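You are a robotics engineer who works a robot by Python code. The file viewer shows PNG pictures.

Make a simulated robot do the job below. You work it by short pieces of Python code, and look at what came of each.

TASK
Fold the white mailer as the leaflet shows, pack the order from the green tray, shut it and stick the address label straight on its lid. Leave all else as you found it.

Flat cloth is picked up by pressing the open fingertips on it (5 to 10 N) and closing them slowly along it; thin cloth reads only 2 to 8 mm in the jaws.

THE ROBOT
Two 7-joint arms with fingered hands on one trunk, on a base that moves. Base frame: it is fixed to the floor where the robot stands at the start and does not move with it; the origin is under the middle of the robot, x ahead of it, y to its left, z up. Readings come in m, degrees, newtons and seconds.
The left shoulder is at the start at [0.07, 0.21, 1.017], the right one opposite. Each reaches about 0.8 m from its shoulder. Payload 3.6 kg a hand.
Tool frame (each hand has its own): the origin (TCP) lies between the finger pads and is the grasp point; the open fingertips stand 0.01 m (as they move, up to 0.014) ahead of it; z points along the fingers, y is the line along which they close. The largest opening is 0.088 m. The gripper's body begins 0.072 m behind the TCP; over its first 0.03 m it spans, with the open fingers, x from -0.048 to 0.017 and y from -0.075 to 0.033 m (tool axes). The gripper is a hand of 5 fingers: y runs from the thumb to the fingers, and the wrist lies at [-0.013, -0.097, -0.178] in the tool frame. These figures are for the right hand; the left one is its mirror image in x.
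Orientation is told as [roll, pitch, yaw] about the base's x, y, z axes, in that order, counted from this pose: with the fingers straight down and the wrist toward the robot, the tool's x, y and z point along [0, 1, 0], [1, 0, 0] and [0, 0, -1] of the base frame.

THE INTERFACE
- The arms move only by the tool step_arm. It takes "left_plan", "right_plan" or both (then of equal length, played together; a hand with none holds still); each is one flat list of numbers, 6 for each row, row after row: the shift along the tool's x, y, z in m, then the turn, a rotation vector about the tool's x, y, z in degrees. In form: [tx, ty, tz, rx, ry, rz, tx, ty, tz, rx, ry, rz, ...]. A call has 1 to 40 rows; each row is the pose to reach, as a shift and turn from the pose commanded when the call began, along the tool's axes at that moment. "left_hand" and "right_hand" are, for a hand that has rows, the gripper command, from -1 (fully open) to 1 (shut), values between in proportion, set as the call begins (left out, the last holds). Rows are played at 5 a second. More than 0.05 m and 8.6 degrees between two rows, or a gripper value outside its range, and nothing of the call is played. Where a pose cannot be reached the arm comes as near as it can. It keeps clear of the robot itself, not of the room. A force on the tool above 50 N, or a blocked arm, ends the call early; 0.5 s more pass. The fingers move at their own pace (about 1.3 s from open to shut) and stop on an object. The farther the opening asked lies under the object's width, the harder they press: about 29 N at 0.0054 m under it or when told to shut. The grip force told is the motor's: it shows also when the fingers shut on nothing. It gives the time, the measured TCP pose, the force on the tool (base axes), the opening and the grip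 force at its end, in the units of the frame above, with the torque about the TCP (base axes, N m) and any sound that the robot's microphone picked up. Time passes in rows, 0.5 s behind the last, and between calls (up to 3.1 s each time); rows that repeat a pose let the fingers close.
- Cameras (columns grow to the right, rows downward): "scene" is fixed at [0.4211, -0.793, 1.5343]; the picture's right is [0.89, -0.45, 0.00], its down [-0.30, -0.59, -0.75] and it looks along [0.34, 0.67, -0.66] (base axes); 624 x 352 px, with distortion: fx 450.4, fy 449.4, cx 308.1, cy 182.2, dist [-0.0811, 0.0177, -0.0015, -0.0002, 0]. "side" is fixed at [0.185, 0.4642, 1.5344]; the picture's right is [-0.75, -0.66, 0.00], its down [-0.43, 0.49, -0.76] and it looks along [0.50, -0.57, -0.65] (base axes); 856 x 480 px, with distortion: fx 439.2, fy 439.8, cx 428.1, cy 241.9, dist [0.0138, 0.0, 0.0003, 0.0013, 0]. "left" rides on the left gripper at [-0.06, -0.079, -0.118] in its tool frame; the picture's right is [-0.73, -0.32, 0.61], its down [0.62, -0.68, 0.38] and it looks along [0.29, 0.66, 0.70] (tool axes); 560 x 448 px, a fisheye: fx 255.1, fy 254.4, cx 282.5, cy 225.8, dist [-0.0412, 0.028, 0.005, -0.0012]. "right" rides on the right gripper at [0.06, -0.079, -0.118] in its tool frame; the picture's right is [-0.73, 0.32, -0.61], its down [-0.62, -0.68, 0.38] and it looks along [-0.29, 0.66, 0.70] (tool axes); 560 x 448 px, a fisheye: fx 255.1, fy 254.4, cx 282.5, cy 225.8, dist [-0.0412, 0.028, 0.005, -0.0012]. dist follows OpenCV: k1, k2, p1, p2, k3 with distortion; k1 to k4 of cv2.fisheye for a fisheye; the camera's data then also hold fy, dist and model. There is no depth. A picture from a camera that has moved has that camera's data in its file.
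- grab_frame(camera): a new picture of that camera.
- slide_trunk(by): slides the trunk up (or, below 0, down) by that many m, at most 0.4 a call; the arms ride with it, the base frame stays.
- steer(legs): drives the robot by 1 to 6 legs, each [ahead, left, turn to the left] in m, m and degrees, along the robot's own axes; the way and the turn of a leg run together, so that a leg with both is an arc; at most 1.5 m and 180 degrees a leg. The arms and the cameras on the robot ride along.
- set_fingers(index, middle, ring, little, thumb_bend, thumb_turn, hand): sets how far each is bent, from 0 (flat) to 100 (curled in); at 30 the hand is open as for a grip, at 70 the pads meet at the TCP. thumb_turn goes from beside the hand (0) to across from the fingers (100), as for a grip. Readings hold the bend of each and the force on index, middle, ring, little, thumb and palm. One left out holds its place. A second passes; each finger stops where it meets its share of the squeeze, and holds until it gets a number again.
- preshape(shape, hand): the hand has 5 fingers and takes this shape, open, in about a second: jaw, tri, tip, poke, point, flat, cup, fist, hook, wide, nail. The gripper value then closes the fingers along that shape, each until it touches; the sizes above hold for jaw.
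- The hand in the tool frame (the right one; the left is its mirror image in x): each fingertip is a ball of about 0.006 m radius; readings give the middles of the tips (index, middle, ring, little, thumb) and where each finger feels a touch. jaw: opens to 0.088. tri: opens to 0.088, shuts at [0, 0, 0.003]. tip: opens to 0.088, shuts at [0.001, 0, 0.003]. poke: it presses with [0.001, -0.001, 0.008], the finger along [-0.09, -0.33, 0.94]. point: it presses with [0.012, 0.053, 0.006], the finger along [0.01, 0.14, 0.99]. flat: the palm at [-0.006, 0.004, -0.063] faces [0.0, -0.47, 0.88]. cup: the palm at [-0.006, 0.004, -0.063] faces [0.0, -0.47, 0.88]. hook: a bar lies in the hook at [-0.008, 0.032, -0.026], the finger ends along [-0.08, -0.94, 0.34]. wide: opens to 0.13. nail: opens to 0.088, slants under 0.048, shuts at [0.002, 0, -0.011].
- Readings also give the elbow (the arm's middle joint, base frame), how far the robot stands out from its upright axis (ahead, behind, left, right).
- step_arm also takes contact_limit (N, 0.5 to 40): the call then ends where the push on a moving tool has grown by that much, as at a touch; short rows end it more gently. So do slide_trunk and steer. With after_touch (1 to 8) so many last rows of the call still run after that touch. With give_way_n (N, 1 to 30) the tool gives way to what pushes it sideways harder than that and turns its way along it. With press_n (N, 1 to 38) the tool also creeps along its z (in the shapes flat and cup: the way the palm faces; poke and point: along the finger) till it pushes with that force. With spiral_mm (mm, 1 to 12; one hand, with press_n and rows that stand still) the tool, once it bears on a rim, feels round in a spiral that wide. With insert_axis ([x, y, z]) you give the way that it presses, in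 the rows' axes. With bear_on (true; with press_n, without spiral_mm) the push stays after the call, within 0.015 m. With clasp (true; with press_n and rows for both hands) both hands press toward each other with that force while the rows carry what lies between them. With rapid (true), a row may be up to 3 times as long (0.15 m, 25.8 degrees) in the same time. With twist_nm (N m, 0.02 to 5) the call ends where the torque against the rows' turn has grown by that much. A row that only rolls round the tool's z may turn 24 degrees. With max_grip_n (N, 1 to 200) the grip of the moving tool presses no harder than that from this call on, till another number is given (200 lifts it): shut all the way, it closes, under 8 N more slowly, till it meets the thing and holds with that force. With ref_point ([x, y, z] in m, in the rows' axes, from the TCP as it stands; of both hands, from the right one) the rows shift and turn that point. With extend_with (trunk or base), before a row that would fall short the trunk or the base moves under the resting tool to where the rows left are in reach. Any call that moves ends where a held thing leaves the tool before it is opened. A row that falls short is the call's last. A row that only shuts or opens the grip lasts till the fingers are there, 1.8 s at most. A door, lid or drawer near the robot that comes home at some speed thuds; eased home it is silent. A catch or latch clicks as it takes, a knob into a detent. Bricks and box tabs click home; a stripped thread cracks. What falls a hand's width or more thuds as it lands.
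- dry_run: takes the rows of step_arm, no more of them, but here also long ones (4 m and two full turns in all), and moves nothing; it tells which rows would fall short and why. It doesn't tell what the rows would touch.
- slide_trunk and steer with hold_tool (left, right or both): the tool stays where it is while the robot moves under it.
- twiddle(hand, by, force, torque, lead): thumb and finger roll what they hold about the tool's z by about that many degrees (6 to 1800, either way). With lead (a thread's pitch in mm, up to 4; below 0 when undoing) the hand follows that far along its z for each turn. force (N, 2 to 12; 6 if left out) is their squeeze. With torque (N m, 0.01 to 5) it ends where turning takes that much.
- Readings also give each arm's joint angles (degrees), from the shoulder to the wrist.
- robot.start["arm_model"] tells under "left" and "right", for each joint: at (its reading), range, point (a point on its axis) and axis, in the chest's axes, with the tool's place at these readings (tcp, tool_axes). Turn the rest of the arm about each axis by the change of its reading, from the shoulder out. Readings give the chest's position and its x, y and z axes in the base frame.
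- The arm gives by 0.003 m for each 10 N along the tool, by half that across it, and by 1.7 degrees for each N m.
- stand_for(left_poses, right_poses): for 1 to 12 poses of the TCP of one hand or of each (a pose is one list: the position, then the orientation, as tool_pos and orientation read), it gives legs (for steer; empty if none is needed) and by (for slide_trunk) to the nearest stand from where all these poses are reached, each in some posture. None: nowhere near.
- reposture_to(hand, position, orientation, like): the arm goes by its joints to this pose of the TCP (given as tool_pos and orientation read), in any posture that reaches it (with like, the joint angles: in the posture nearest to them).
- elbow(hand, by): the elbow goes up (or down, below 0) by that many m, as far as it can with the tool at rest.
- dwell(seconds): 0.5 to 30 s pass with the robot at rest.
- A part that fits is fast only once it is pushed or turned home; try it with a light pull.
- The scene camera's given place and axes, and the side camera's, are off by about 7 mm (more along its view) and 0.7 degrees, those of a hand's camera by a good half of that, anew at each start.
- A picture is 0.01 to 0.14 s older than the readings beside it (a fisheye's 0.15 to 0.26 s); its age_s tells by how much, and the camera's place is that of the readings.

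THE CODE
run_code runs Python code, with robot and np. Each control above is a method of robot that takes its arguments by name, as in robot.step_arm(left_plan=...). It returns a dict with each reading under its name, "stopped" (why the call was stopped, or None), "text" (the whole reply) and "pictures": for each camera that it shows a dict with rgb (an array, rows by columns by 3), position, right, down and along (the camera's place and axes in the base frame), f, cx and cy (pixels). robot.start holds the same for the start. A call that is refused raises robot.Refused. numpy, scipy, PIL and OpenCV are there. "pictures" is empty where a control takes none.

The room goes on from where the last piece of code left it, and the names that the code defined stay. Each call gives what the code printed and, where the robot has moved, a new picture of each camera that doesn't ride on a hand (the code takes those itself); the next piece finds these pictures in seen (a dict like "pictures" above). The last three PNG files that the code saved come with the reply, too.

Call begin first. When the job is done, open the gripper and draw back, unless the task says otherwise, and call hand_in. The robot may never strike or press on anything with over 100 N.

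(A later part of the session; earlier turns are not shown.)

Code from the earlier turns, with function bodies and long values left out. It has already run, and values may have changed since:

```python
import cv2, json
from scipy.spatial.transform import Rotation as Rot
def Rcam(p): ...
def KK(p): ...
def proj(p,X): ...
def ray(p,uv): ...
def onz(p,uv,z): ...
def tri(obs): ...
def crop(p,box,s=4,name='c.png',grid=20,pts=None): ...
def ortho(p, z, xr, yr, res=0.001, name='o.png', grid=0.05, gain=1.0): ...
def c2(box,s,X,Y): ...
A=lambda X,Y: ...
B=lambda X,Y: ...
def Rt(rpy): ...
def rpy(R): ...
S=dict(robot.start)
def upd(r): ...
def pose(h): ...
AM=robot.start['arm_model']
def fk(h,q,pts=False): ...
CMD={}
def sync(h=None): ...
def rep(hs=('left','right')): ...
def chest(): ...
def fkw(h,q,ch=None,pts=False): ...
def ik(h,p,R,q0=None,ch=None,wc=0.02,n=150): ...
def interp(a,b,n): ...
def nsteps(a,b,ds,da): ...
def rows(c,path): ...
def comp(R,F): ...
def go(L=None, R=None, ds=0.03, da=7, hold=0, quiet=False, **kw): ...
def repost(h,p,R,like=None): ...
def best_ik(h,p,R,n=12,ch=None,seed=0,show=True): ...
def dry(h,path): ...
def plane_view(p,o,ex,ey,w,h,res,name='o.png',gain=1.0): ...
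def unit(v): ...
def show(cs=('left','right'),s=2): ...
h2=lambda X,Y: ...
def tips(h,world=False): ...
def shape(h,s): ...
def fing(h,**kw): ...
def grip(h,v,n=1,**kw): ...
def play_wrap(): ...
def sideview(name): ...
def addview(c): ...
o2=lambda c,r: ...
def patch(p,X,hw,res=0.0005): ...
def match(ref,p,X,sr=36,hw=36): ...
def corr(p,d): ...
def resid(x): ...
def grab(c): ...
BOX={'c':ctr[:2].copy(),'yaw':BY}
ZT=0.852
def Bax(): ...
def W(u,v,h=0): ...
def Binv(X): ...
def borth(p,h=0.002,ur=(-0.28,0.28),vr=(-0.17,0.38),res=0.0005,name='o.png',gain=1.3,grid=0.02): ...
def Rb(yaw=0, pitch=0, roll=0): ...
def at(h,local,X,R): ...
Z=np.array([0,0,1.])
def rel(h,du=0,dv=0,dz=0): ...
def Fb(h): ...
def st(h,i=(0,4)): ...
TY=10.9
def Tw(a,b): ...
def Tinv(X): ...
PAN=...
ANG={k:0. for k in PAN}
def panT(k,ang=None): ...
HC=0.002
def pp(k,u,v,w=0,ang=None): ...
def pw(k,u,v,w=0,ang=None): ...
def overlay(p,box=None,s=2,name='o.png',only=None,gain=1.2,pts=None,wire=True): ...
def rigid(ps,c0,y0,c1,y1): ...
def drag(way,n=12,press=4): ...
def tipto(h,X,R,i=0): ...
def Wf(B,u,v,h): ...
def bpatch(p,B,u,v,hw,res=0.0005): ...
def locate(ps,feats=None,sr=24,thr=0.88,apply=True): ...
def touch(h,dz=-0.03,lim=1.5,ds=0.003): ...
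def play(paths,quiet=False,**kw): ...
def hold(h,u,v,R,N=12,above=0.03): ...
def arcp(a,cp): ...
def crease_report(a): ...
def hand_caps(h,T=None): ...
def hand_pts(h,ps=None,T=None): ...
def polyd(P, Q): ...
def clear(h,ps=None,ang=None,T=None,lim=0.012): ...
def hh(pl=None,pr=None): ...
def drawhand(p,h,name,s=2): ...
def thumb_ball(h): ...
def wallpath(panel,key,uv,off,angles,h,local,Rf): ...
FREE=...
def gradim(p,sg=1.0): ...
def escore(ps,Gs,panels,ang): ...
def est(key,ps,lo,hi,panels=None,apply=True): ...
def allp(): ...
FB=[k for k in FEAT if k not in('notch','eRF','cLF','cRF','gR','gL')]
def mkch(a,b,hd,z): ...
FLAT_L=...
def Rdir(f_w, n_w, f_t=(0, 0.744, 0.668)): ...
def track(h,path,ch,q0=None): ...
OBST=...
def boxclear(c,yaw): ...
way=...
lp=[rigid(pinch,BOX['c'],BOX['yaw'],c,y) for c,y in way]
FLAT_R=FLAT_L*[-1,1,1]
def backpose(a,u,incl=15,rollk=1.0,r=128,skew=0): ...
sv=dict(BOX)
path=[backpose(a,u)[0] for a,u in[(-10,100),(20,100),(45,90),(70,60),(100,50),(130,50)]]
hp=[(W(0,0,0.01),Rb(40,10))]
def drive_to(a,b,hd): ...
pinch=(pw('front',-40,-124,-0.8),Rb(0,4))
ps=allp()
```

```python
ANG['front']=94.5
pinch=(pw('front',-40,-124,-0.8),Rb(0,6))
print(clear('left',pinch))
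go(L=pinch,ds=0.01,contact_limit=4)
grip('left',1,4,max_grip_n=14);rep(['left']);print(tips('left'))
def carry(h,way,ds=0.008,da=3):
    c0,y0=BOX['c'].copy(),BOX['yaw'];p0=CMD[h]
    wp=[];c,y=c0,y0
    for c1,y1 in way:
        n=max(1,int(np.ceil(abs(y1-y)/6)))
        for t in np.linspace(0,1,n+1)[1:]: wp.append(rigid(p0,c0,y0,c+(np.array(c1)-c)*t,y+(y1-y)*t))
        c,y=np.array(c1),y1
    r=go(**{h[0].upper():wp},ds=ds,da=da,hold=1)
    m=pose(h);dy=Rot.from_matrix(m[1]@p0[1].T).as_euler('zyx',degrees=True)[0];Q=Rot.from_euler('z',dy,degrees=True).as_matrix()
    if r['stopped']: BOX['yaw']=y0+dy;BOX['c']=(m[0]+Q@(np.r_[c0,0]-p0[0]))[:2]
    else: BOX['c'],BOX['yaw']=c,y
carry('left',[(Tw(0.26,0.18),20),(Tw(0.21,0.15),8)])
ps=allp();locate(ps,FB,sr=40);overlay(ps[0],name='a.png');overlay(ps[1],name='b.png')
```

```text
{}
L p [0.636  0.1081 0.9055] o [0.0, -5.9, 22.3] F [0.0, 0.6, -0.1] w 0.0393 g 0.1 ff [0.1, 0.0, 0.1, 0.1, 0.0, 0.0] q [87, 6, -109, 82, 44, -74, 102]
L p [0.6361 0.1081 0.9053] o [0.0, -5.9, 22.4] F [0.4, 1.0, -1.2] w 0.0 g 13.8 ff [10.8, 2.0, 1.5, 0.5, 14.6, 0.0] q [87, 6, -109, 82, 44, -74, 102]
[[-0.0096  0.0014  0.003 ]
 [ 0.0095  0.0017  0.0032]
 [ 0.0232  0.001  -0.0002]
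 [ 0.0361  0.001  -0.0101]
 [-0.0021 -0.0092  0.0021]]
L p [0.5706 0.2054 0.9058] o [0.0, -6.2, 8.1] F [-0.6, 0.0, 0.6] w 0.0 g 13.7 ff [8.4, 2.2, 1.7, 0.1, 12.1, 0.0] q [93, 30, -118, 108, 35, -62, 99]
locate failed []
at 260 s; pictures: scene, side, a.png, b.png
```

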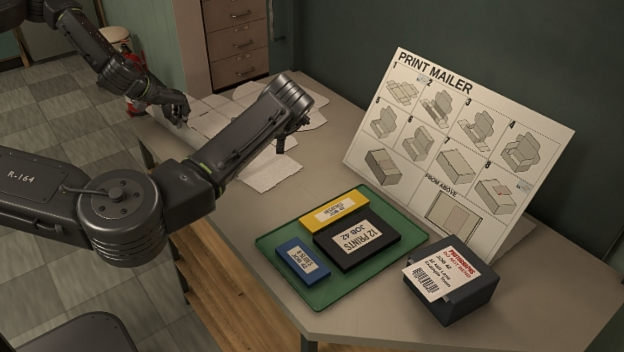

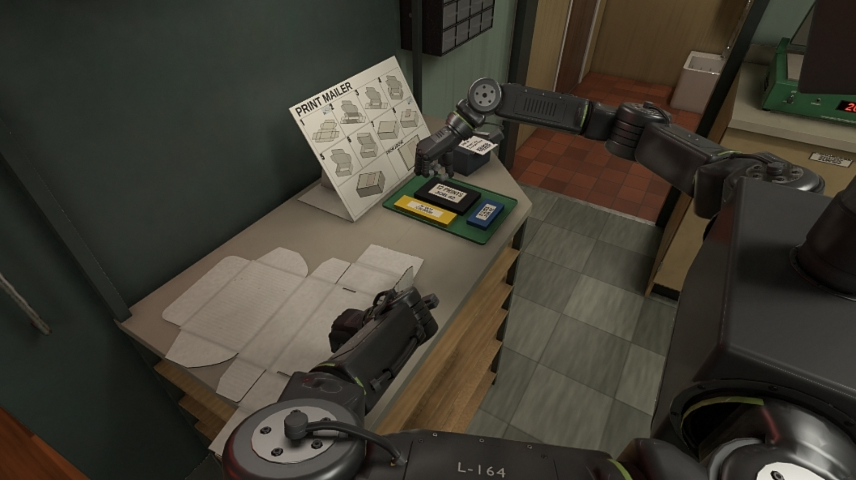

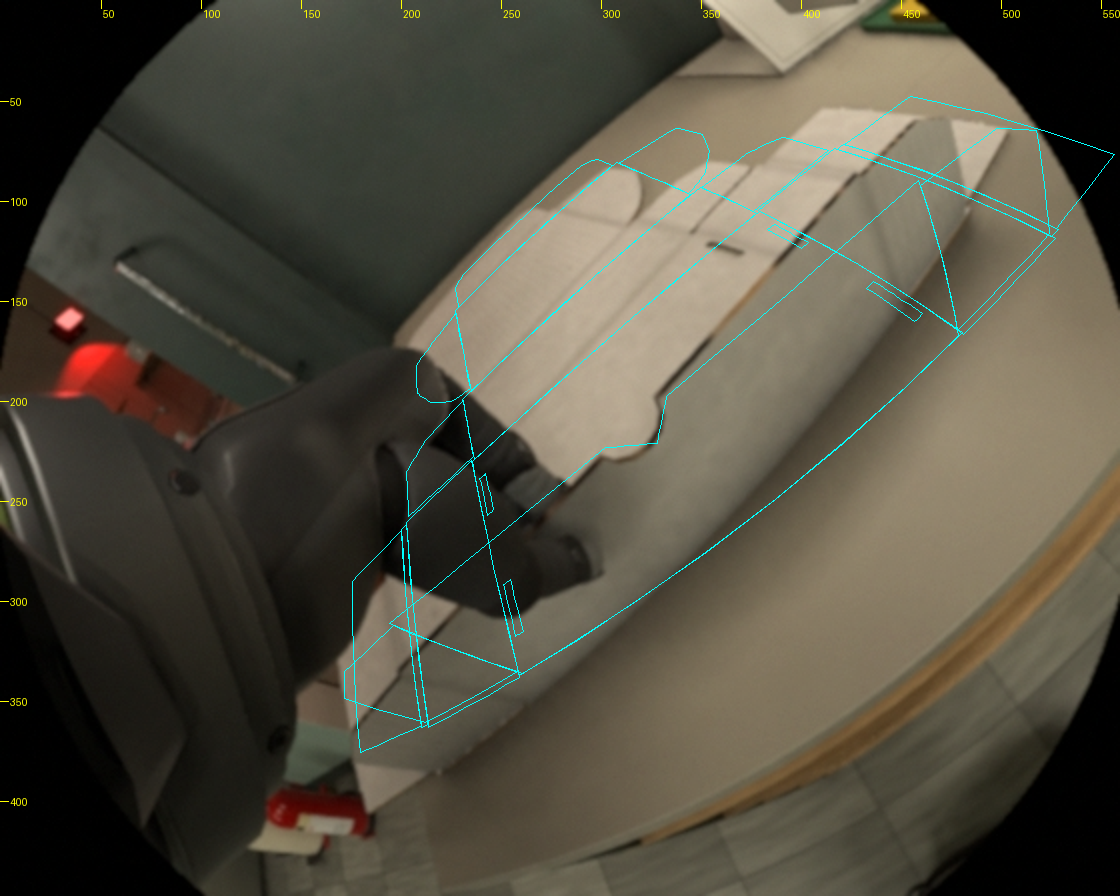

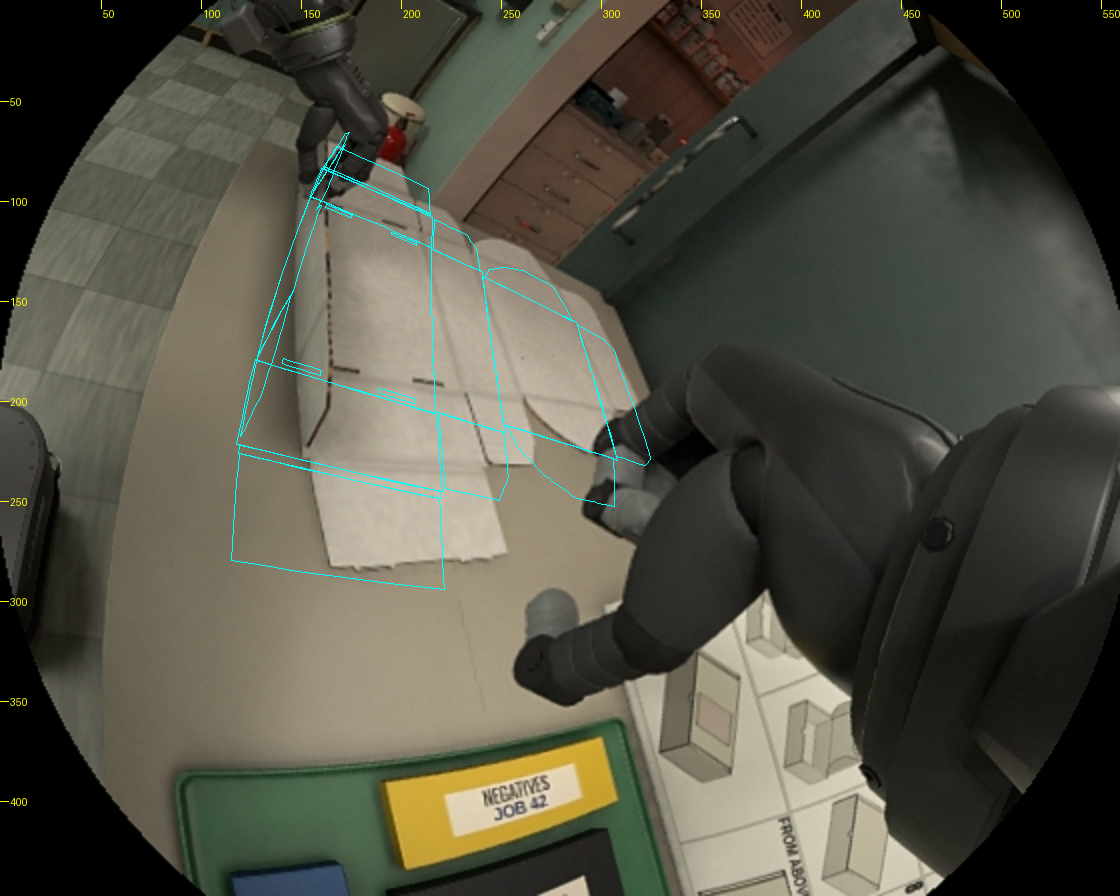

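```python
from scipy.optimize import minimize
def edgepts(panels,ang=None,step=4):
    Xs=[];Ts=[]
    for k in panels:
        R,t=panT(k,ang)
        for pl in FREE[k]:
            for i in range(len(pl)-1):
                d=np.subtract(pl[i+1],pl[i]).astype(float);n=max(1,int(np.linalg.norm(d)/step));Q=np.array(pl[i])+np.outer((np.arange(n)+.5)/n,d)
                Xs.append(np.c_[Q,np.full(n,-0.6)]/1000@R.T+t);Ts.append(np.tile(R@np.r_[unit(d),0],(n,1)))
    return np.vstack(Xs),np.vstack(Ts)
for k in PAN:
    if k.startswith('slot'): q=np.array(PAN[k][2]);FREE[k]=[[tuple((q[0]+q[1])/2),tuple((q[2]+q[3])/2)]]
def toW(B,Xb): return Wf(B,Xb[:,0],Xb[:,1],0)+np.outer(Xb[:,2]+HC,Z)
def score2(ps,Gs,B,Xb,Tb_,cap=0.04):
    X=toW(B,Xb);X2=toW(B,Xb+Tb_*0.001);tot=0
    for p,G in zip(ps,Gs):
        uv=proj(p,X);d=proj(p,X2)-uv;ln=np.linalg.norm(d,axis=1,keepdims=True);d/=ln+1e-9;uv=uv.astype(np.float32)
        a,b,c=[cv2.remap(g,uv[:,:1],uv[:,1:],cv2.INTER_LINEAR).ravel() for g in G]
        v=np.sqrt(np.maximum(a*d[:,1]**2-2*b*d[:,0]*d[:,1]+c*d[:,0]**2,0))-np.sqrt(np.maximum(a*d[:,0]**2+2*b*d[:,0]*d[:,1]+c*d[:,1]**2,0))
        tot+=np.clip(v,0,cap).mean()
    return tot/len(ps)
def fitbox(ps,panels=None,dxy=0.02,dyaw=15,pivot=None,n=1500):
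    Xb,Tb_=edgepts(panels or list(FREE));rng=np.random.default_rng(1);c0,y0=BOX['c'].copy(),BOX['yaw'];pv=c0 if pivot is None else np.array(pivot)[:2]
    def mk(x):
        t=np.radians(x[2]);Q=np.array([[np.cos(t),-np.sin(t)],[np.sin(t),np.cos(t)]]);return {'c':pv+Q@(c0-pv)+x[:2]/1000*3,'yaw':y0+x[2]}
    G2=[gradim(p,2.0) for p in ps];G1=[gradim(p,1.0) for p in ps]
    C=rng.uniform(-1,1,(n,3))*[dxy*333,dxy*333,dyaw];C[0]=0;sc=[score2(ps,G2,mk(x),Xb[::2],Tb_[::2],0.025) for x in C];res=[]
    for i in np.argsort(sc)[::-1][:5]:
        r=minimize(lambda x:-score2(ps,G1,mk(x),Xb,Tb_),C[i],method='Nelder-Mead',options=dict(initial_simplex=C[i]+np.r_[np.zeros((1,3)),np.eye(3)],xatol=.05,fatol=1e-5));res.append((r.fun,r.x))
    res.sort(key=lambda t:t[0]);B=mk(res[0][1]);print('fitbox',[round(-f*1000,1) for f,x in res],'shift',np.round((B['c']-c0)*1000,1),'dyaw',round(B['yaw']-y0,1),'-> table',np.round(Tinv(B['c']),4),round(B['yaw'],1));BOX.update(B)
fitbox(ps,pivot=pose('left')[0],dxy=0.01);locate(ps,FB)
overlay(ps[1],name='b.png');print(boxclear(BOX['c'],BOX['yaw']))
```

```text
fitbox [np.float64(27.1), np.float64(27.1), np.float64(27.1), np.float64(27.1), np.float64(27.1)] shift [ 5.2 16.5] dyaw 10.9 -> table [0.1948 0.1582] 18.9
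locate n 33 shift mm [ 1.  -1.3] dyaw -0.15 med res 1.03 -> [ 0.6522  0.1893 18.7571] 
({'tray': 115, 'leaf': 100, 'wall': 36, 'post': 46}, array([0.185, 0.243]))
at 260 s; pictures: b.png
```

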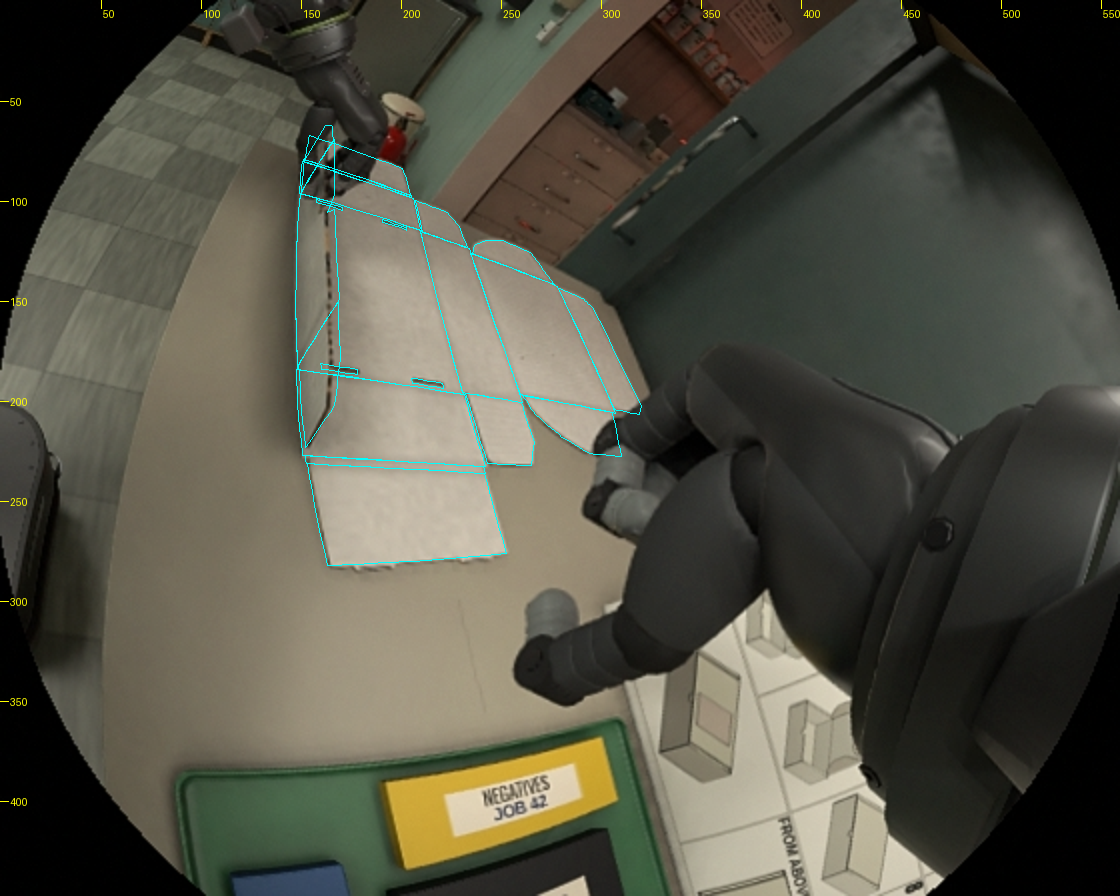

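```python
for tgt in [(Tw(0.19,0.14),0),(Tw(0.18,0.125),-20)]:
    carry('left',[tgt]);ps=allp();fitbox(ps,pivot=pose('left')[0],dxy=0.008,n=600);print(boxclear(BOX['c'],BOX['yaw']),tips('left')[[0,1,4]].tolist())
overlay(ps[1],name='b.png')
```

```text
L p [0.5581 0.2308 0.9049] o [0.1, -6.1, -10.4] F [0.0, 0.9, 0.4] w 0.0 g 14.4 ff [9.9, 1.8, 0.9, 0.1, 12.0, 0.0] q [96, 40, -122, 111, 34, -43, 82]
fitbox [np.float64(27.8), np.float64(27.8), np.float64(27.8), np.float64(27.8), np.float64(27.8)] shift [2.9 8.8] dyaw 5.3 -> table [0.1819 0.1445] 5.3
({'tray': 131, 'leaf': 118, 'wall': 52, 'post': 94}, array([0.19 , 0.229])) [[-0.0013, 0.0036, 0.0048], [0.0094, 0.0018, 0.0022], [0.0007, -0.0068, 0.0017]]
L p [0.5588 0.2581 0.9036] o [-0.1, -5.8, -35.7] F [0.0, 0.2, 1.0] w 0.0 g 13.9 ff [10.3, 2.9, 0.8, 0.1, 12.9, 0.1] q [107, 39, -138, 102, 68, -10, 35]
fitbox [np.float64(28.3), np.float64(28.3), np.float64(28.3), np.float64(28.3), np.float64(28.3)] shift [ 0.3 -0.5] dyaw 0.8 -> table [0.1806 0.1252] -19.2
({'tray': 123, 'leaf': 53, 'wall': 82, 'post': 168}, array([0.223, 0.199])) [[-0.0008, 0.0031, 0.0029], [0.009, 0.0018, 0.0023], [0.0009, -0.0076, 0.0019]]
at 265 s; pictures: scene, side, b.png
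```

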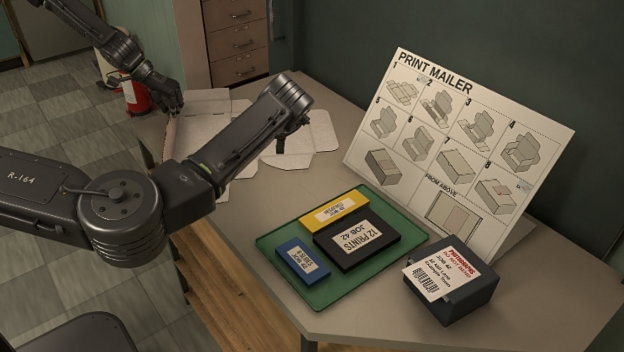

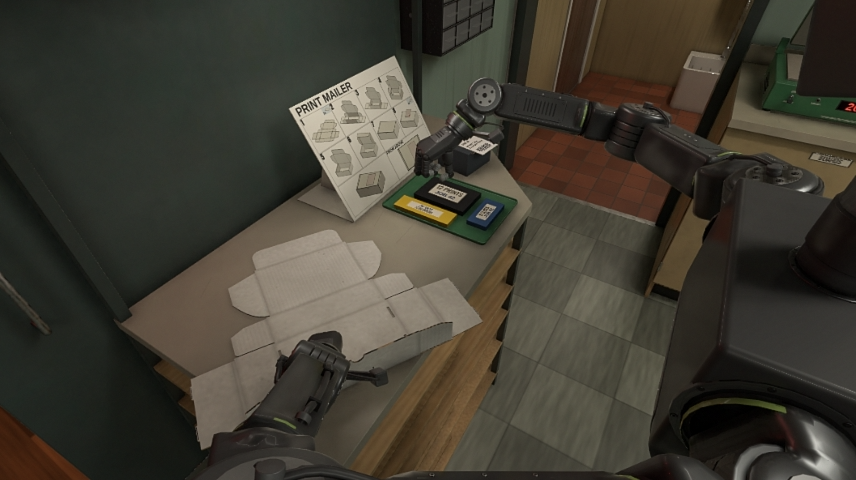

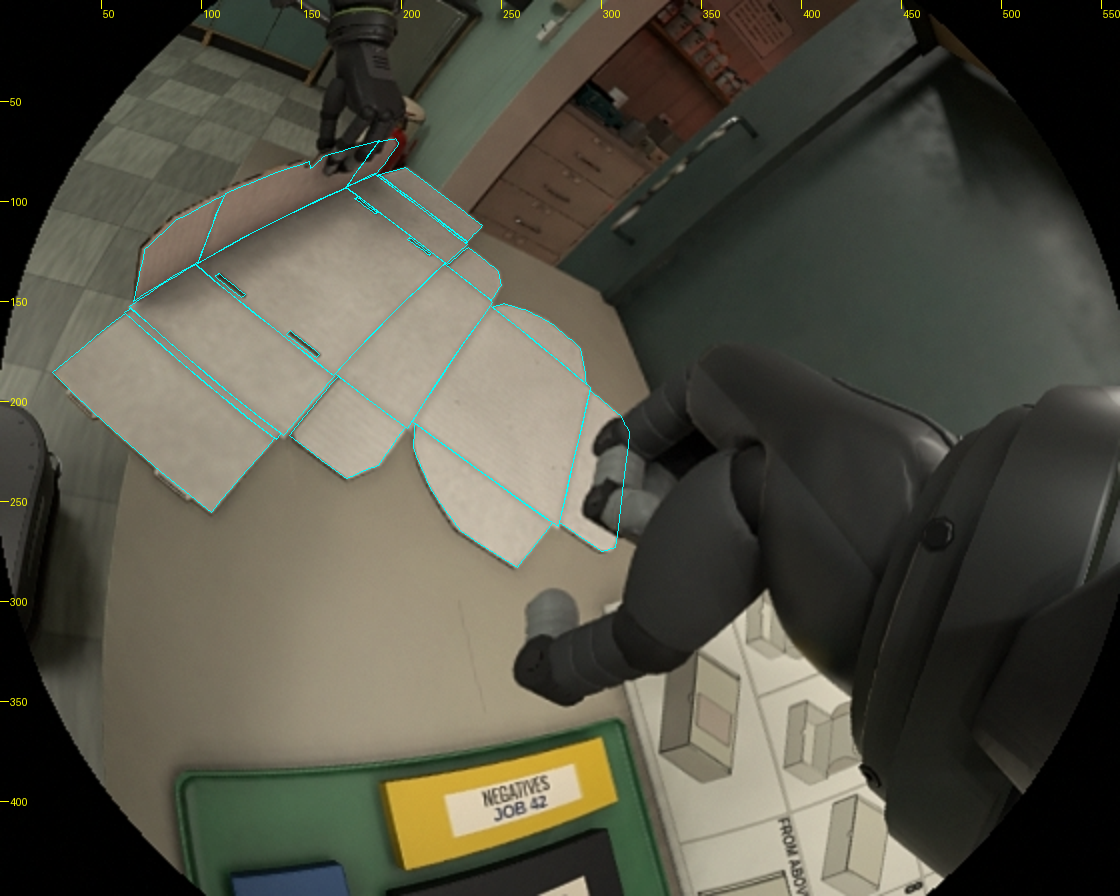

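```python
r=upd(robot.elbow(hand='left',by=-0.08));rep(['left'])
for tgt in [(Tw(0.17,0.11),-45),(Tw(0.17,0.095),-65),(Tw(0.175,0.08),-80)]:
    carry('left',[tgt]);ps=allp();fitbox(ps,pivot=pose('left')[0],dxy=0.008,n=600);print(boxclear(BOX['c'],BOX['yaw']))
overlay(ps[1],name='b.png')
```

```text
L p [0.5594 0.257  0.9041] o [0.0, -6.1, -35.8] F [-0.7, -0.3, 1.5] w 0.0 g 14.0 ff [10.1, 2.8, 0.8, 0.2, 13.1, 0.1] q [87, 50, -108, 103, 72, -28, 15]
L p [0.5743 0.2834 0.9051] o [-0.2, -6.1, -61.6] F [0.7, -0.4, 0.6] w 0.0 g 14.1 ff [10.1, 1.4, 1.4, 0.0, 12.9, 0.0] q [80, 47, -97, 83, 119, -44, -53]
fitbox [np.float64(27.8), np.float64(27.8), np.float64(27.8), np.float64(27.8), np.float64(27.8)] shift [-0.2 -1.5] dyaw 1.1 -> table [0.1715 0.1095] -43.9
({'tray': 68, 'leaf': 47, 'wall': 160, 'post': 173}, array([0.241, 0.158]))
L p [0.5917 0.2842 0.9052] o [-0.2, -6.1, -82.7] F [-0.7, 0.1, -0.1] w 0.0 g 14.0 ff [6.0, 1.7, 3.7, 0.2, 11.7, 0.0] q [77, 36, -89, 62, 127, -67, -80]
fitbox [np.float64(26.7), np.float64(26.7), np.float64(26.7), np.float64(26.7), np.float64(26.7)] shift [-15.8   3.1] dyaw -12.1 -> table [0.164  0.0801] -77.1
({'tray': 59, 'leaf': 120, 'wall': 214, 'post': 199}, array([0.249, 0.083]))
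L p [0.5967 0.2733 0.9036] o [0.1, -6.2, -85.6] F [-0.1, 0.7, 1.3] w 0.0 g 14.5 ff [8.2, 1.4, 2.4, 0.0, 12.7, 0.1] q [77, 32, -88, 59, 127, -69, -83]
fitbox [np.float64(27.5), np.float64(27.5), np.float64(27.5), np.float64(27.5), np.float64(27.5)] shift [ 7.7 -1.3] dyaw 4.3 -> table [0.1777 0.0873] -75.7
({'tray': 45, 'leaf': 103, 'wall': 205, 'post': 196}, array([0.263, 0.092]))
at 273 s; pictures: scene, side, b.png
```

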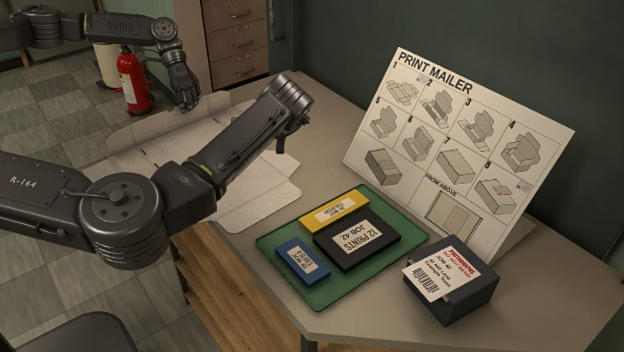

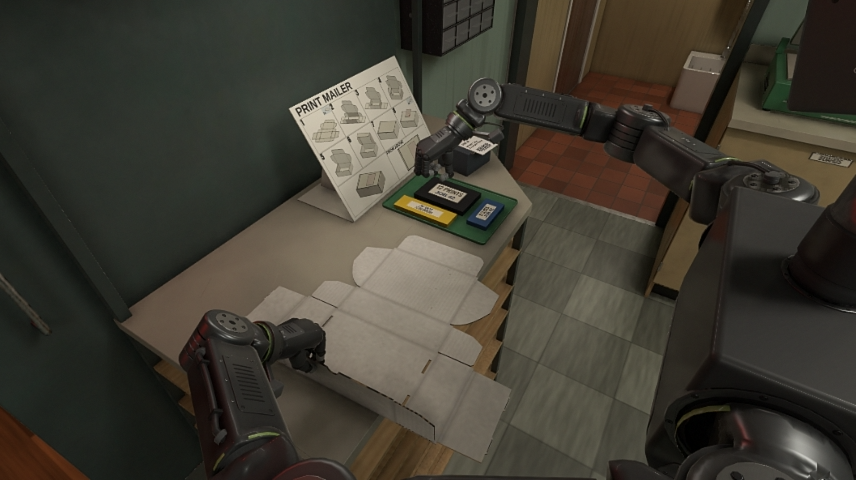

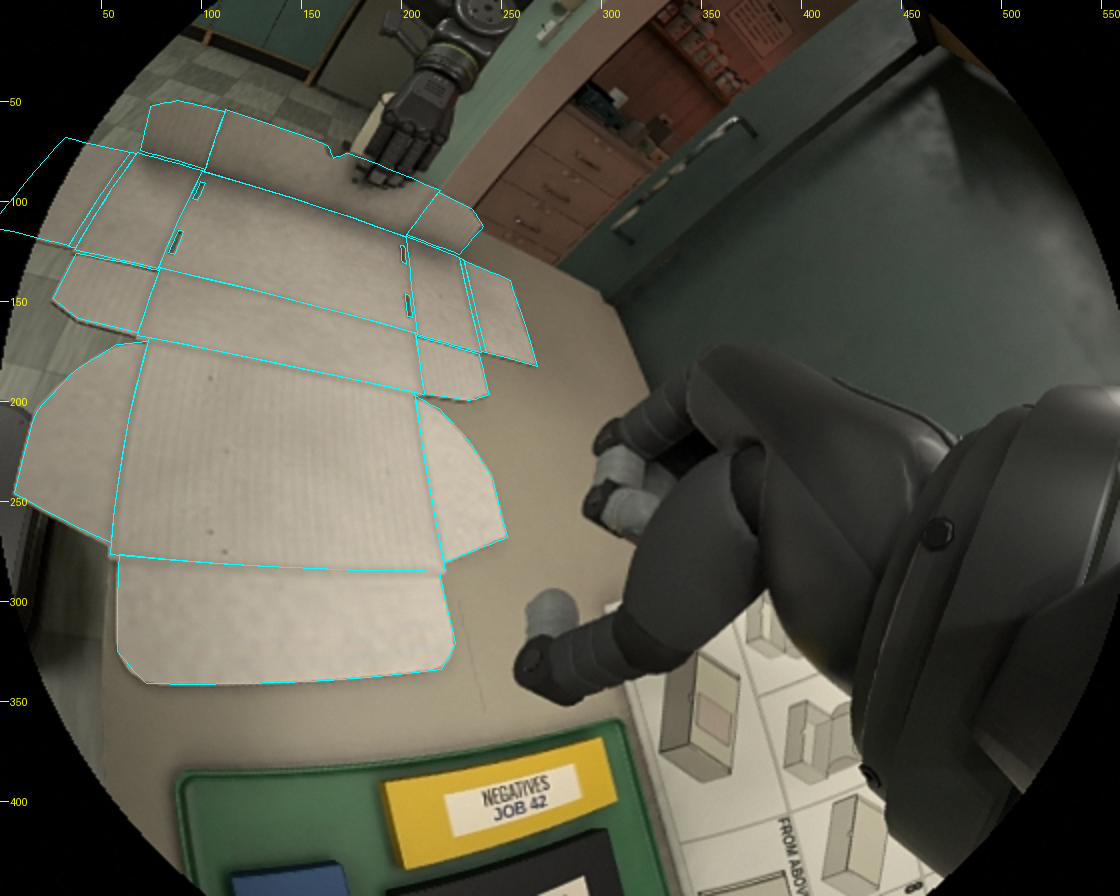

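```python
carry('left',[(Tw(0.17,0.074),-80)])
grip('left',0.0,3);go(L=rel('left',dz=0.07),hold=2,quiet=True)
ps=allp();fitbox(ps,dxy=0.015,dyaw=8,n=600);locate(ps,FB);est('front',ps,70,110,['front','eFR','eFL'])
print(Tinv(pw('back',113,128)),Tinv(BOX['c']))
overlay(ps[0],name='a.png')
```

```text
L p [0.5888 0.2754 0.9052] o [-0.2, -6.2, -90.0] F [0.7, -0.9, 1.8] w 0.0 g 14.6 ff [11.2, 1.1, 1.5, 0.0, 13.1, 0.0] q [77, 32, -88, 58, 127, -72, -86]
fitbox [np.float64(26.5), np.float64(26.5), np.float64(26.5), np.float64(26.5), np.float64(26.5)] shift [ 5. -5.] dyaw 3.6 -> table [0.1758 0.078 ] -76.4
locate n 28 shift mm [-2.1 -0.4] dyaw -0.26 med res 0.71 -> [  0.5667   0.1937 -76.6159] 
front 88.5 score 30.7 next 83.0 23.0
[ 0.3086 -0.0315] [0.1758 0.0759]
at 277 s; pictures: scene, side, a.png
```

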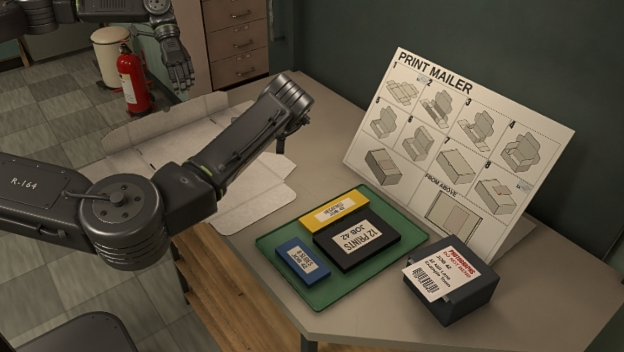

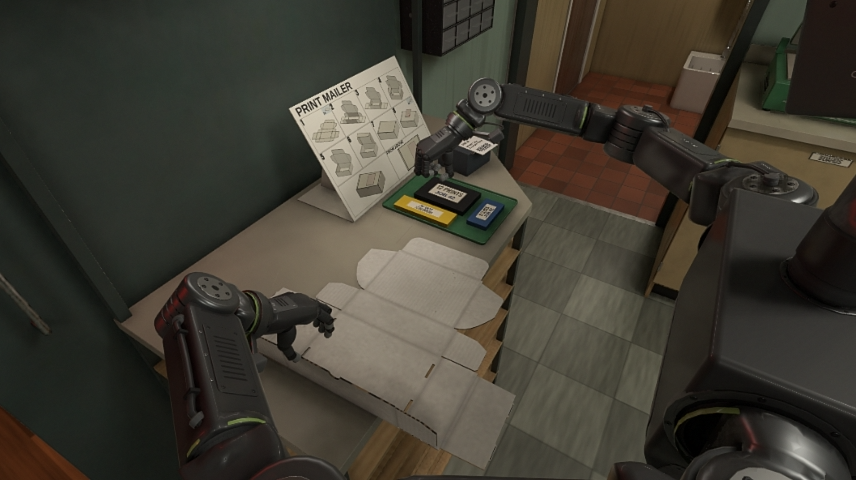

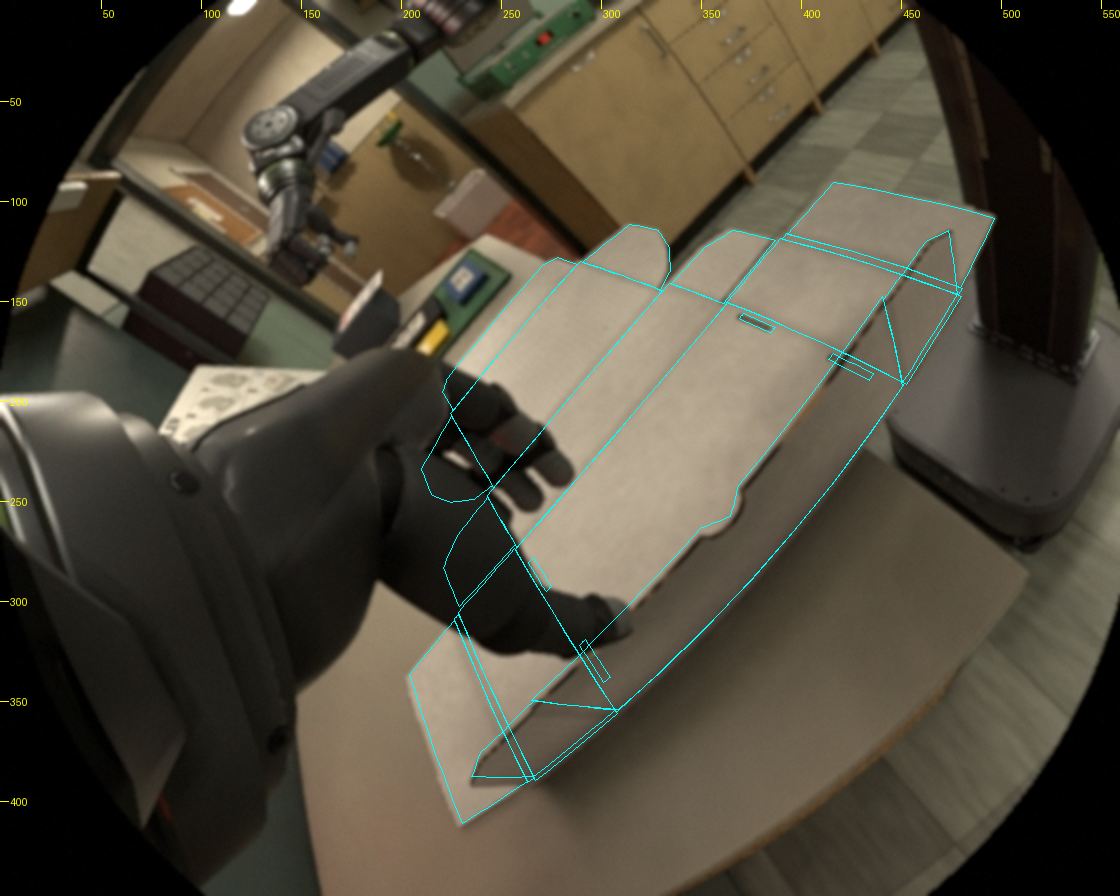

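```python
POKE_R=np.array([[0.0018,0.0005,0.0025],[-0.008,-0.0031,-0.0387],[-0.0212,-0.006,-0.046],[-0.0313,-0.0073,-0.052],[0.0098,0.0004,-0.0323]]);POKE_L=POKE_R*[-1,1,1]
def tableclear(h,ps,T=None):
    X,Rd,N=hand_pts(h,ps,T);ab=Tinv(X);d=np.linalg.norm(np.c_[np.maximum(-ab[:,0],0),np.maximum(-ab[:,1],0),np.maximum(X[:,2]-ZT,0)],axis=1)-Rd;i=d.argmin();return N[i],round(d[i]*1000)
def nt(d): return {k:v for k,v in d.items() if not k.startswith('table')}
H1=(W(0.04,0.01,0.01),Rb(45,16))
for a,u in[(-12,97),(0,97),(20,97),(45,97),(70,97),(95,97)]:
    ps_,an=backpose(a,u,incl=20,r=126);print(a,tableclear('right',ps_,FLAT_R),nt(clear('right',ps_,an,FLAT_R,lim=0.006)),nt(clear('left',H1,an,POKE_L)))
an=dict(ANG);an['back']=135
for v in(-0.02,-0.03,-0.04):
  for yaw,pit in[(0,0),(20,5),(45,10),(70,18),(90,25),(110,30)]:
    print(v,yaw,pit,{k:x for k,x in nt(clear('left',(W(0.04,v,0.01),Rb(yaw,pit)),an,POKE_L,lim=0.005)).items() if k!='base/i3'})
```

```text
-12 ('m3', 9) {'back/m3': 0, 'back/i3': 3, 'back/r3': 3, 'lid/i3': 3, 'wingR/i3': 3, 'back/m2': 5, 'eBR/m2': 5, 'eBR/m3': 6} {'base/i3': -1}
0 ('m3', 9) {'back/m3': 0, 'back/i3': 3, 'back/r3': 3, 'lid/i3': 3, 'wingR/i3': 3, 'back/m2': 5, 'eBR/m2': 5, 'eBR/m3': 6} {'base/i3': -1}
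20 ('m3', 14) {'back/m3': 0, 'back/i3': 3, 'back/r3': 3, 'lid/i3': 3, 'wingR/i3': 3, 'back/m2': 5, 'eBR/m2': 5, 'eBR/m3': 6} {'base/i3': -1}
45 ('r3', 23) {'back/m3': 0, 'back/i3': 3, 'back/r3': 3, 'lid/i3': 3, 'wingR/i3': 3, 'back/m2': 5, 'eBR/m2': 5, 'eBR/m3': 6} {'base/i3': -1}
70 ('r3', 32) {'back/m3': 0, 'back/i3': 3, 'back/r3': 3, 'lid/i3': 3, 'wingR/i3': 3, 'back/m2': 5, 'eBR/m2': 5, 'eBR/m3': 6} {'base/i3': -1}
95 ('r3', 38) {'back/m3': 0, 'back/i3': 3, 'back/r3': 3, 'lid/i3': 3, 'wingR/i3': 3, 'back/m2': 5, 'eBR/m2': 5, 'eBR/m3': 6} {'base/i3': -1}
-0.02 0 0 {'tuck/wrist': -39, 'lid/wrist': -23, 'lid/palm': -14, 'lid/neck': -9, 'lid/i1': -8, 'lid/m1': -7, 'lid/l1': -7, 'lid/r1': -7, 'tuck/cam': 5}
-0.02 20 5 {'tuck/wrist': -24, 'lid/palm': -14, 'lid/wrist': -13, 'lid/i1': -7, 'lid/m1': -7, 'lid/r1': -3, 'lid/l1': 0, 'lid/neck': 2, 'wingR/cam': 5}
-0.02 45 10 {'tuck/wrist': -20, 'lid/wrist': -18, 'wingR/cam': -16, 'wingR/wrist': -15, 'lid/palm': -12, 'lid/i1': -6, 'lid/m1': 0, 'lid/neck': 5}
-0.02 70 18 {'wingR/wrist': -29, 'lid/palm': -9, 'lid/i1': -3, 'wingR/cam': -3, 'wingR/neck': 0, 'lid/neck': 1, 'lid/wrist': 2, 'wingR/palm': 5}
-0.02 90 25 {'wingR/wrist': -34, 'wingR/neck': -12, 'lid/palm': -9, 'wingR/palm': -6, 'lid/i1': -3, 'lid/neck': -3, 'lid/t1': 1, 'wingR/t1': 3}
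-0.02 110 30 {'wingR/neck': -22, 'lid/palm': -14, 'wingR/palm': -14, 'lid/t1': -10, 'lid/neck': -7, 'wingR/wrist': -6, 'lid/i1': -5, 'wingR/t1': -5}
-0.03 0 0 {'tuck/wrist': -32, 'lid/wrist': -14, 'lid/palm': -11, 'lid/l1': -6, 'lid/m1': -5, 'lid/r1': -5, 'lid/i1': -4, 'lid/neck': -1, 'tuck/neck': 5}
-0.03 20 5 {'tuck/wrist': -17, 'lid/palm': -7, 'lid/wrist': -3, 'lid/i1': -2, 'lid/m1': 0, 'lid/r1': 4}
-0.03 45 10 {'tuck/wrist': -13, 'lid/wrist': -9, 'wingR/cam': -9, 'lid/palm': -5, 'wingR/wrist': -5, 'lid/i1': 1, 'front/l3': 5}
-0.03 70 18 {'wingR/wrist': -21, 'wingR/cam': -8, 'lid/palm': -2, 'front/l3': 1, 'front/neck': 2, 'front/l2': 3, 'front/l1': 4, 'lid/i1': 4, 'front/palm': 5, 'lid/wrist': 5}
-0.03 90 25 {'wingR/wrist': -33, 'wingR/neck': -5, 'lid/palm': -2, 'wingR/palm': 1, 'front/l1': 2, 'front/l2': 3, 'front/palm': 4, 'lid/neck': 4, 'lid/i1': 5}
-0.03 110 30 {'wingR/neck': -22, 'wingR/palm': -13, 'wingR/wrist': -13, 'lid/palm': -11, 'lid/neck': -5, 'lid/t1': -3, 'wingR/t1': 0, 'lid/i1': 3}
-0.04 0 0 {'tuck/wrist': -25, 'lid/palm': -4, 'lid/wrist': -4, 'front/t1': -2, 'lid/l1': 1, 'lid/m1': 2, 'lid/r1': 2, 'front/t2': 3, 'lid/i1': 3}
-0.04 20 5 {'tuck/wrist': -9, 'front/t1': -4, 'lid/palm': 0, 'front/t2': 3, 'lid/i1': 5}
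-0.04 45 10 {'tuck/wrist': -6, 'front/l3': -5, 'wingR/cam': -2, 'front/l2': 0, 'front/t1': 0, 'lid/wrist': 1, 'lid/palm': 2, 'front/r3': 3, 'wingR/wrist': 5}
-0.04 70 18 {'wingR/wrist': -12, 'wingR/cam': -11, 'front/l2': -7, 'front/l3': -6, 'front/l1': -6, 'front/neck': -1, 'front/r3': 1, 'front/r2': 3, 'front/palm': 3}
-0.04 90 25 {'wingR/wrist': -29, 'front/l1': -8, 'front/l2': -7, 'front/l3': -5, 'front/palm': 1, 'wingR/neck': 2, 'front/neck': 3, 'eFR/palm': 3, 'eFR/neck': 4, 'front/r1': 5, 'lid/palm': 5}
-0.04 110 30 {'wingR/wrist': -20, 'wingR/neck': -17, 'wingR/palm': -6, 'lid/palm': -4, 'front/l2': -3, 'front/l1': -3, 'lid/neck': 0, 'front/palm': 2, 'front/l3': 4, 'lid/t1': 4, 'front/r1': 5}
at 277 s; pictures: none, as the robot has not moved
```

```python
H2=(W(0.03,-0.028,0.01),Rb(45,10))
for a in(120,125,130):
    an=dict(ANG);an['back']=a;print(a,nt(clear('left',H2,an,POKE_L,lim=0.01)))
path=[backpose(a,u,incl=i,r=126)[0] for a,u,i in[(-25,100,20),(0,97,20),(30,97,20),(60,97,20),(90,97,22),(55,40,25),(90,40,30),(130,40,35)]]
for chs in [(0.24,-0.46,11,1.186),(0.24,-0.52,11,1.186),(0.2,-0.54,11,1.186),(0.24,-0.56,11,1.186)]:
    b=track('right',path,mkch(*chs));print(chs,None if b is None else (round(b[0],3),round(b[1],2),np.round(b[2][[0,2,4,5,7]]).astype(int).tolist()))
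    b=track('left',[H1,H2],mkch(*chs));print('   hold',None if b is None else (round(b[0],3),round(b[1],2),np.round(b[2][0]).astype(int).tolist()))
print([ (np.round(Tinv(p[0]),3),round(p[0][2]-ZT,3),np.round(rpy(p[1]))) for p in path])
```

```text
120 {'base/i3': -1, 'front/l3': 7, 'front/neck': 7}
125 {'base/i3': -1, 'front/l3': 7, 'front/neck': 7}
130 {'base/i3': -1, 'lid/palm': 4, 'tuck/wrist': 5, 'wingR/cam': 5, 'front/l3': 7, 'front/neck': 7, 'lid/wrist': 7, 'lid/i1': 9}
(0.24, -0.46, 11, 1.186) (np.float64(0.0), np.float64(0.93), [[-11, 6, -45, 80, 48, 75, 153], [-11, 25, -48, 100, 44, 51, 107], [-24, 15, -27, 124, 40, -7, 51], [4, 33, -54, 102, 53, 37, 88], [0, 17, -34, 126, 15, -53, 61]])
   hold (np.float64(0.0), np.float64(0.55), [42, 43, -65, 112, 33, -43, 28])
(0.24, -0.52, 11, 1.186) (np.float64(0.0), np.float64(0.9), [[-1, 4, -45, 73, 53, 73, 154], [-1, 23, -48, 94, 49, 49, 109], [-14, 13, -26, 117, 42, -11, 54], [14, 30, -57, 92, 56, 37, 93], [12, 18, -36, 115, 20, -50, 63]])
   hold (np.float64(0.0), np.float64(0.5), [51, 39, -71, 98, 43, -37, 22])
(0.2, -0.54, 11, 1.186) (np.float64(0.0), np.float64(1.0), [[0, 9, -44, 75, -124, -71, -24], [9, 33, -59, 93, -118, -57, -72], [31, 48, -80, 115, -70, -37, -156], [31, 40, -78, 90, -108, -50, -88], [102, 24, -147, 113, -27, -44, -163]])
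   hold (np.float64(0.0), np.float64(0.51), [54, 31, -72, 91, 42, -38, 23])
(0.24, -0.56, 11, 1.186) (np.float64(0.0), np.float64(0.99), [[6, 3, -46, 67, -123, -73, -25], [13, 27, -62, 88, -116, -56, -75], [42, 41, -91, 111, -63, -44, -157], [36, 33, -81, 85, -104, -50, -91], [101, 15, -146, 107, -22, -43, -160]])
   hold (np.float64(0.0), np.float64(0.49), [55, 34, -71, 88, 51, -34, 13])
[(array([ 0.326, -0.092]), np.float64(0.008), array([-153.,   20.,   23.])), (array([ 0.317, -0.089]), np.float64(0.037), array([180.,  22.,  13.])), (array([ 0.292, -0.09 ]), np.float64(0.063), array([148.,  19.,   2.])), (array([ 0.257, -0.092]), np.float64(0.072), array([118.,  11.,  -6.])), (array([ 0.224, -0.095]), np.float64(0.063), array([90.,  0., -7.])), (array([ 0.266, -0.038]), np.float64(0.068), array([124.,  10.,  -1.])), (array([ 0.233, -0.042]), np.float64(0.063), array([90.,  0.,  1.])), (array([ 0.204, -0.045]), np.float64(0.04), array([50., -4.,  8.]))]
at 277 s; pictures: none, as the robot has not moved
```

```python
def TP(a,b,h): return np.r_[Tw(a,b),ZT+h]
go(L=(W(0.03,-0.03,0.12),Rb(45,16)),R=(TP(0.56,0.03,0.28),None),quiet=True)
drive_to(0.24,-0.51,11)
shape('left','poke');shape('right','flat')
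Rh=path[4][1];tp=(TP(0.50,-0.04,0.26),Rh)
q,e,a,el=ik('right',*tp,q0=[-14,13,-26,117,42,-11,54]);print(q,e,a,el);rep()
best_ik('right',*tp)
dry('right',[tp])
```

```text
None [0.0068, 0.0151, 11.1] [ 0.2453 -0.5077]
[ -8.0014  41.2218  23.1967 125.1906  93.104  -40.4834  55.3654] 5.240425176756334e-08 2.946826402173764e-05 [ 0.1503 -0.3811  0.9594]
L p [0.4822 0.2056 0.9714] o [0.1, -16.1, -31.4] F [0.0, -0.4, 0.6] w 0.0 g 0.2 ff [0.0, 0.1, 0.0, 0.1, 0.0, 0.0] q [90, 56, -103, 122, 46, -34, 47]
R p [ 0.548  -0.1997  1.1329] o [-0.1, -9.8, 67.4] F [0.2, 0.2, 0.1] w 0.0807 g 0.2 ff [0.0, 0.1, 0.0, 0.0, 0.0, 0.0] q [85, 77, -64, 98, 118, -71, -34]
right 0.74 [-11.  47.  22. 125.  97. -34.  54.] [ 0.1459 -0.404   0.9823]
right 0.74 [ -9.  43.  23. 125.  94. -39.  55.] [ 0.1491 -0.3864  0.9643]
right 0.74 [ -9.  42.  23. 125.  94. -39.  55.] [ 0.1495 -0.3847  0.9627]
right 0.74 [ -8.  42.  23. 125.  93. -40.  55.] [ 0.1498 -0.3834  0.9615]
DRY right hand would fall short: row 1 (row 1: joint 3, 5 at its end (1 is at the shoulder); short by 0.006 m and 7.0 degrees; another posture of the arm reaches the last pose; with extend_with the robot looks for a place from which the rows are in reach)
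right fingertips at the last pose, as now bent (base frame): [[0.586, -0.171, 1.123], [0.598, -0.171, 1.105], [0.586, -0.169, 1.083], [0.564, -0.175, 1.067], [0.551, -0.19, 1.155]]
at 284 s; pictures: scene, side
```

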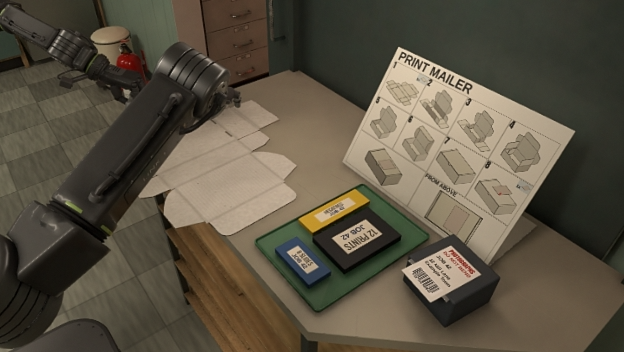

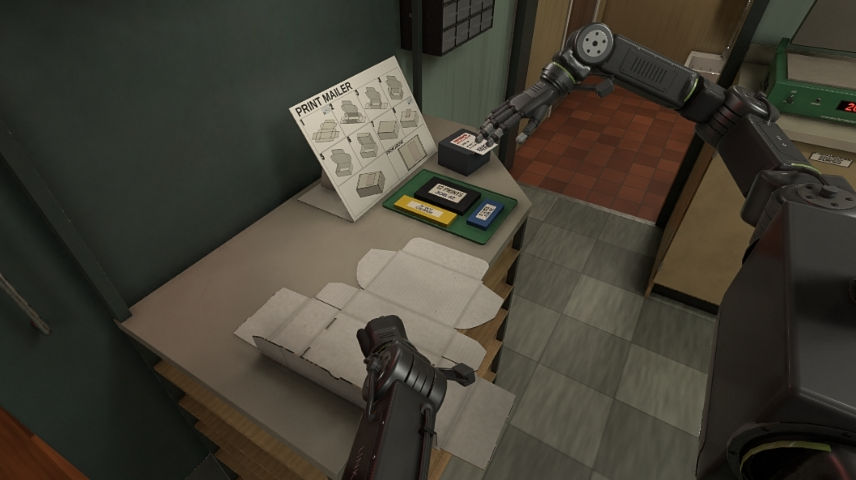

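```python
repost('right',*tp,like=[-5,35,10,122,85,-40,55])
p_lo=backpose(-25,100,incl=20,r=126)[0];print(Tinv(p_lo[0]),p_lo[0][2]-ZT)
w1=(TP(0.52,-0.16,0.12),backpose(50,100,incl=20)[0][1]);w2=(TP(0.52,-0.17,-0.01),backpose(0,100,incl=20)[0][1]);w3=(TP(0.33,-0.13,-0.015),w2[1])
for w in(w1,w2,w3): print(tableclear('right',w),nt(clear('right',w,lim=0.03)))
dry('right',[w1,w2,w3])
```

```text
None
R p [ 0.5147 -0.1467  1.1108] o [90.2, 0.1, -6.7] F [0.3, -0.4, 0.3] w 0.0 g 0.1 ff [0.1, 0.0, 0.0, 0.0, 0.0, 0.0] q [54, 94, -78, 124, 70, 22, 98]
[ 0.3262 -0.0917] 0.007521162514561364
('r3', 106) {}
('m3', 88) {}
('m3', 48) {}
DRY every row is in reach
right fingertips at the last pose, as now bent (base frame): [[0.461, 0.008, 0.79], [0.465, 0.029, 0.789], [0.453, 0.045, 0.788], [0.429, 0.058, 0.785], [0.43, -0.024, 0.783]]
at 286 s; pictures: scene, side
```

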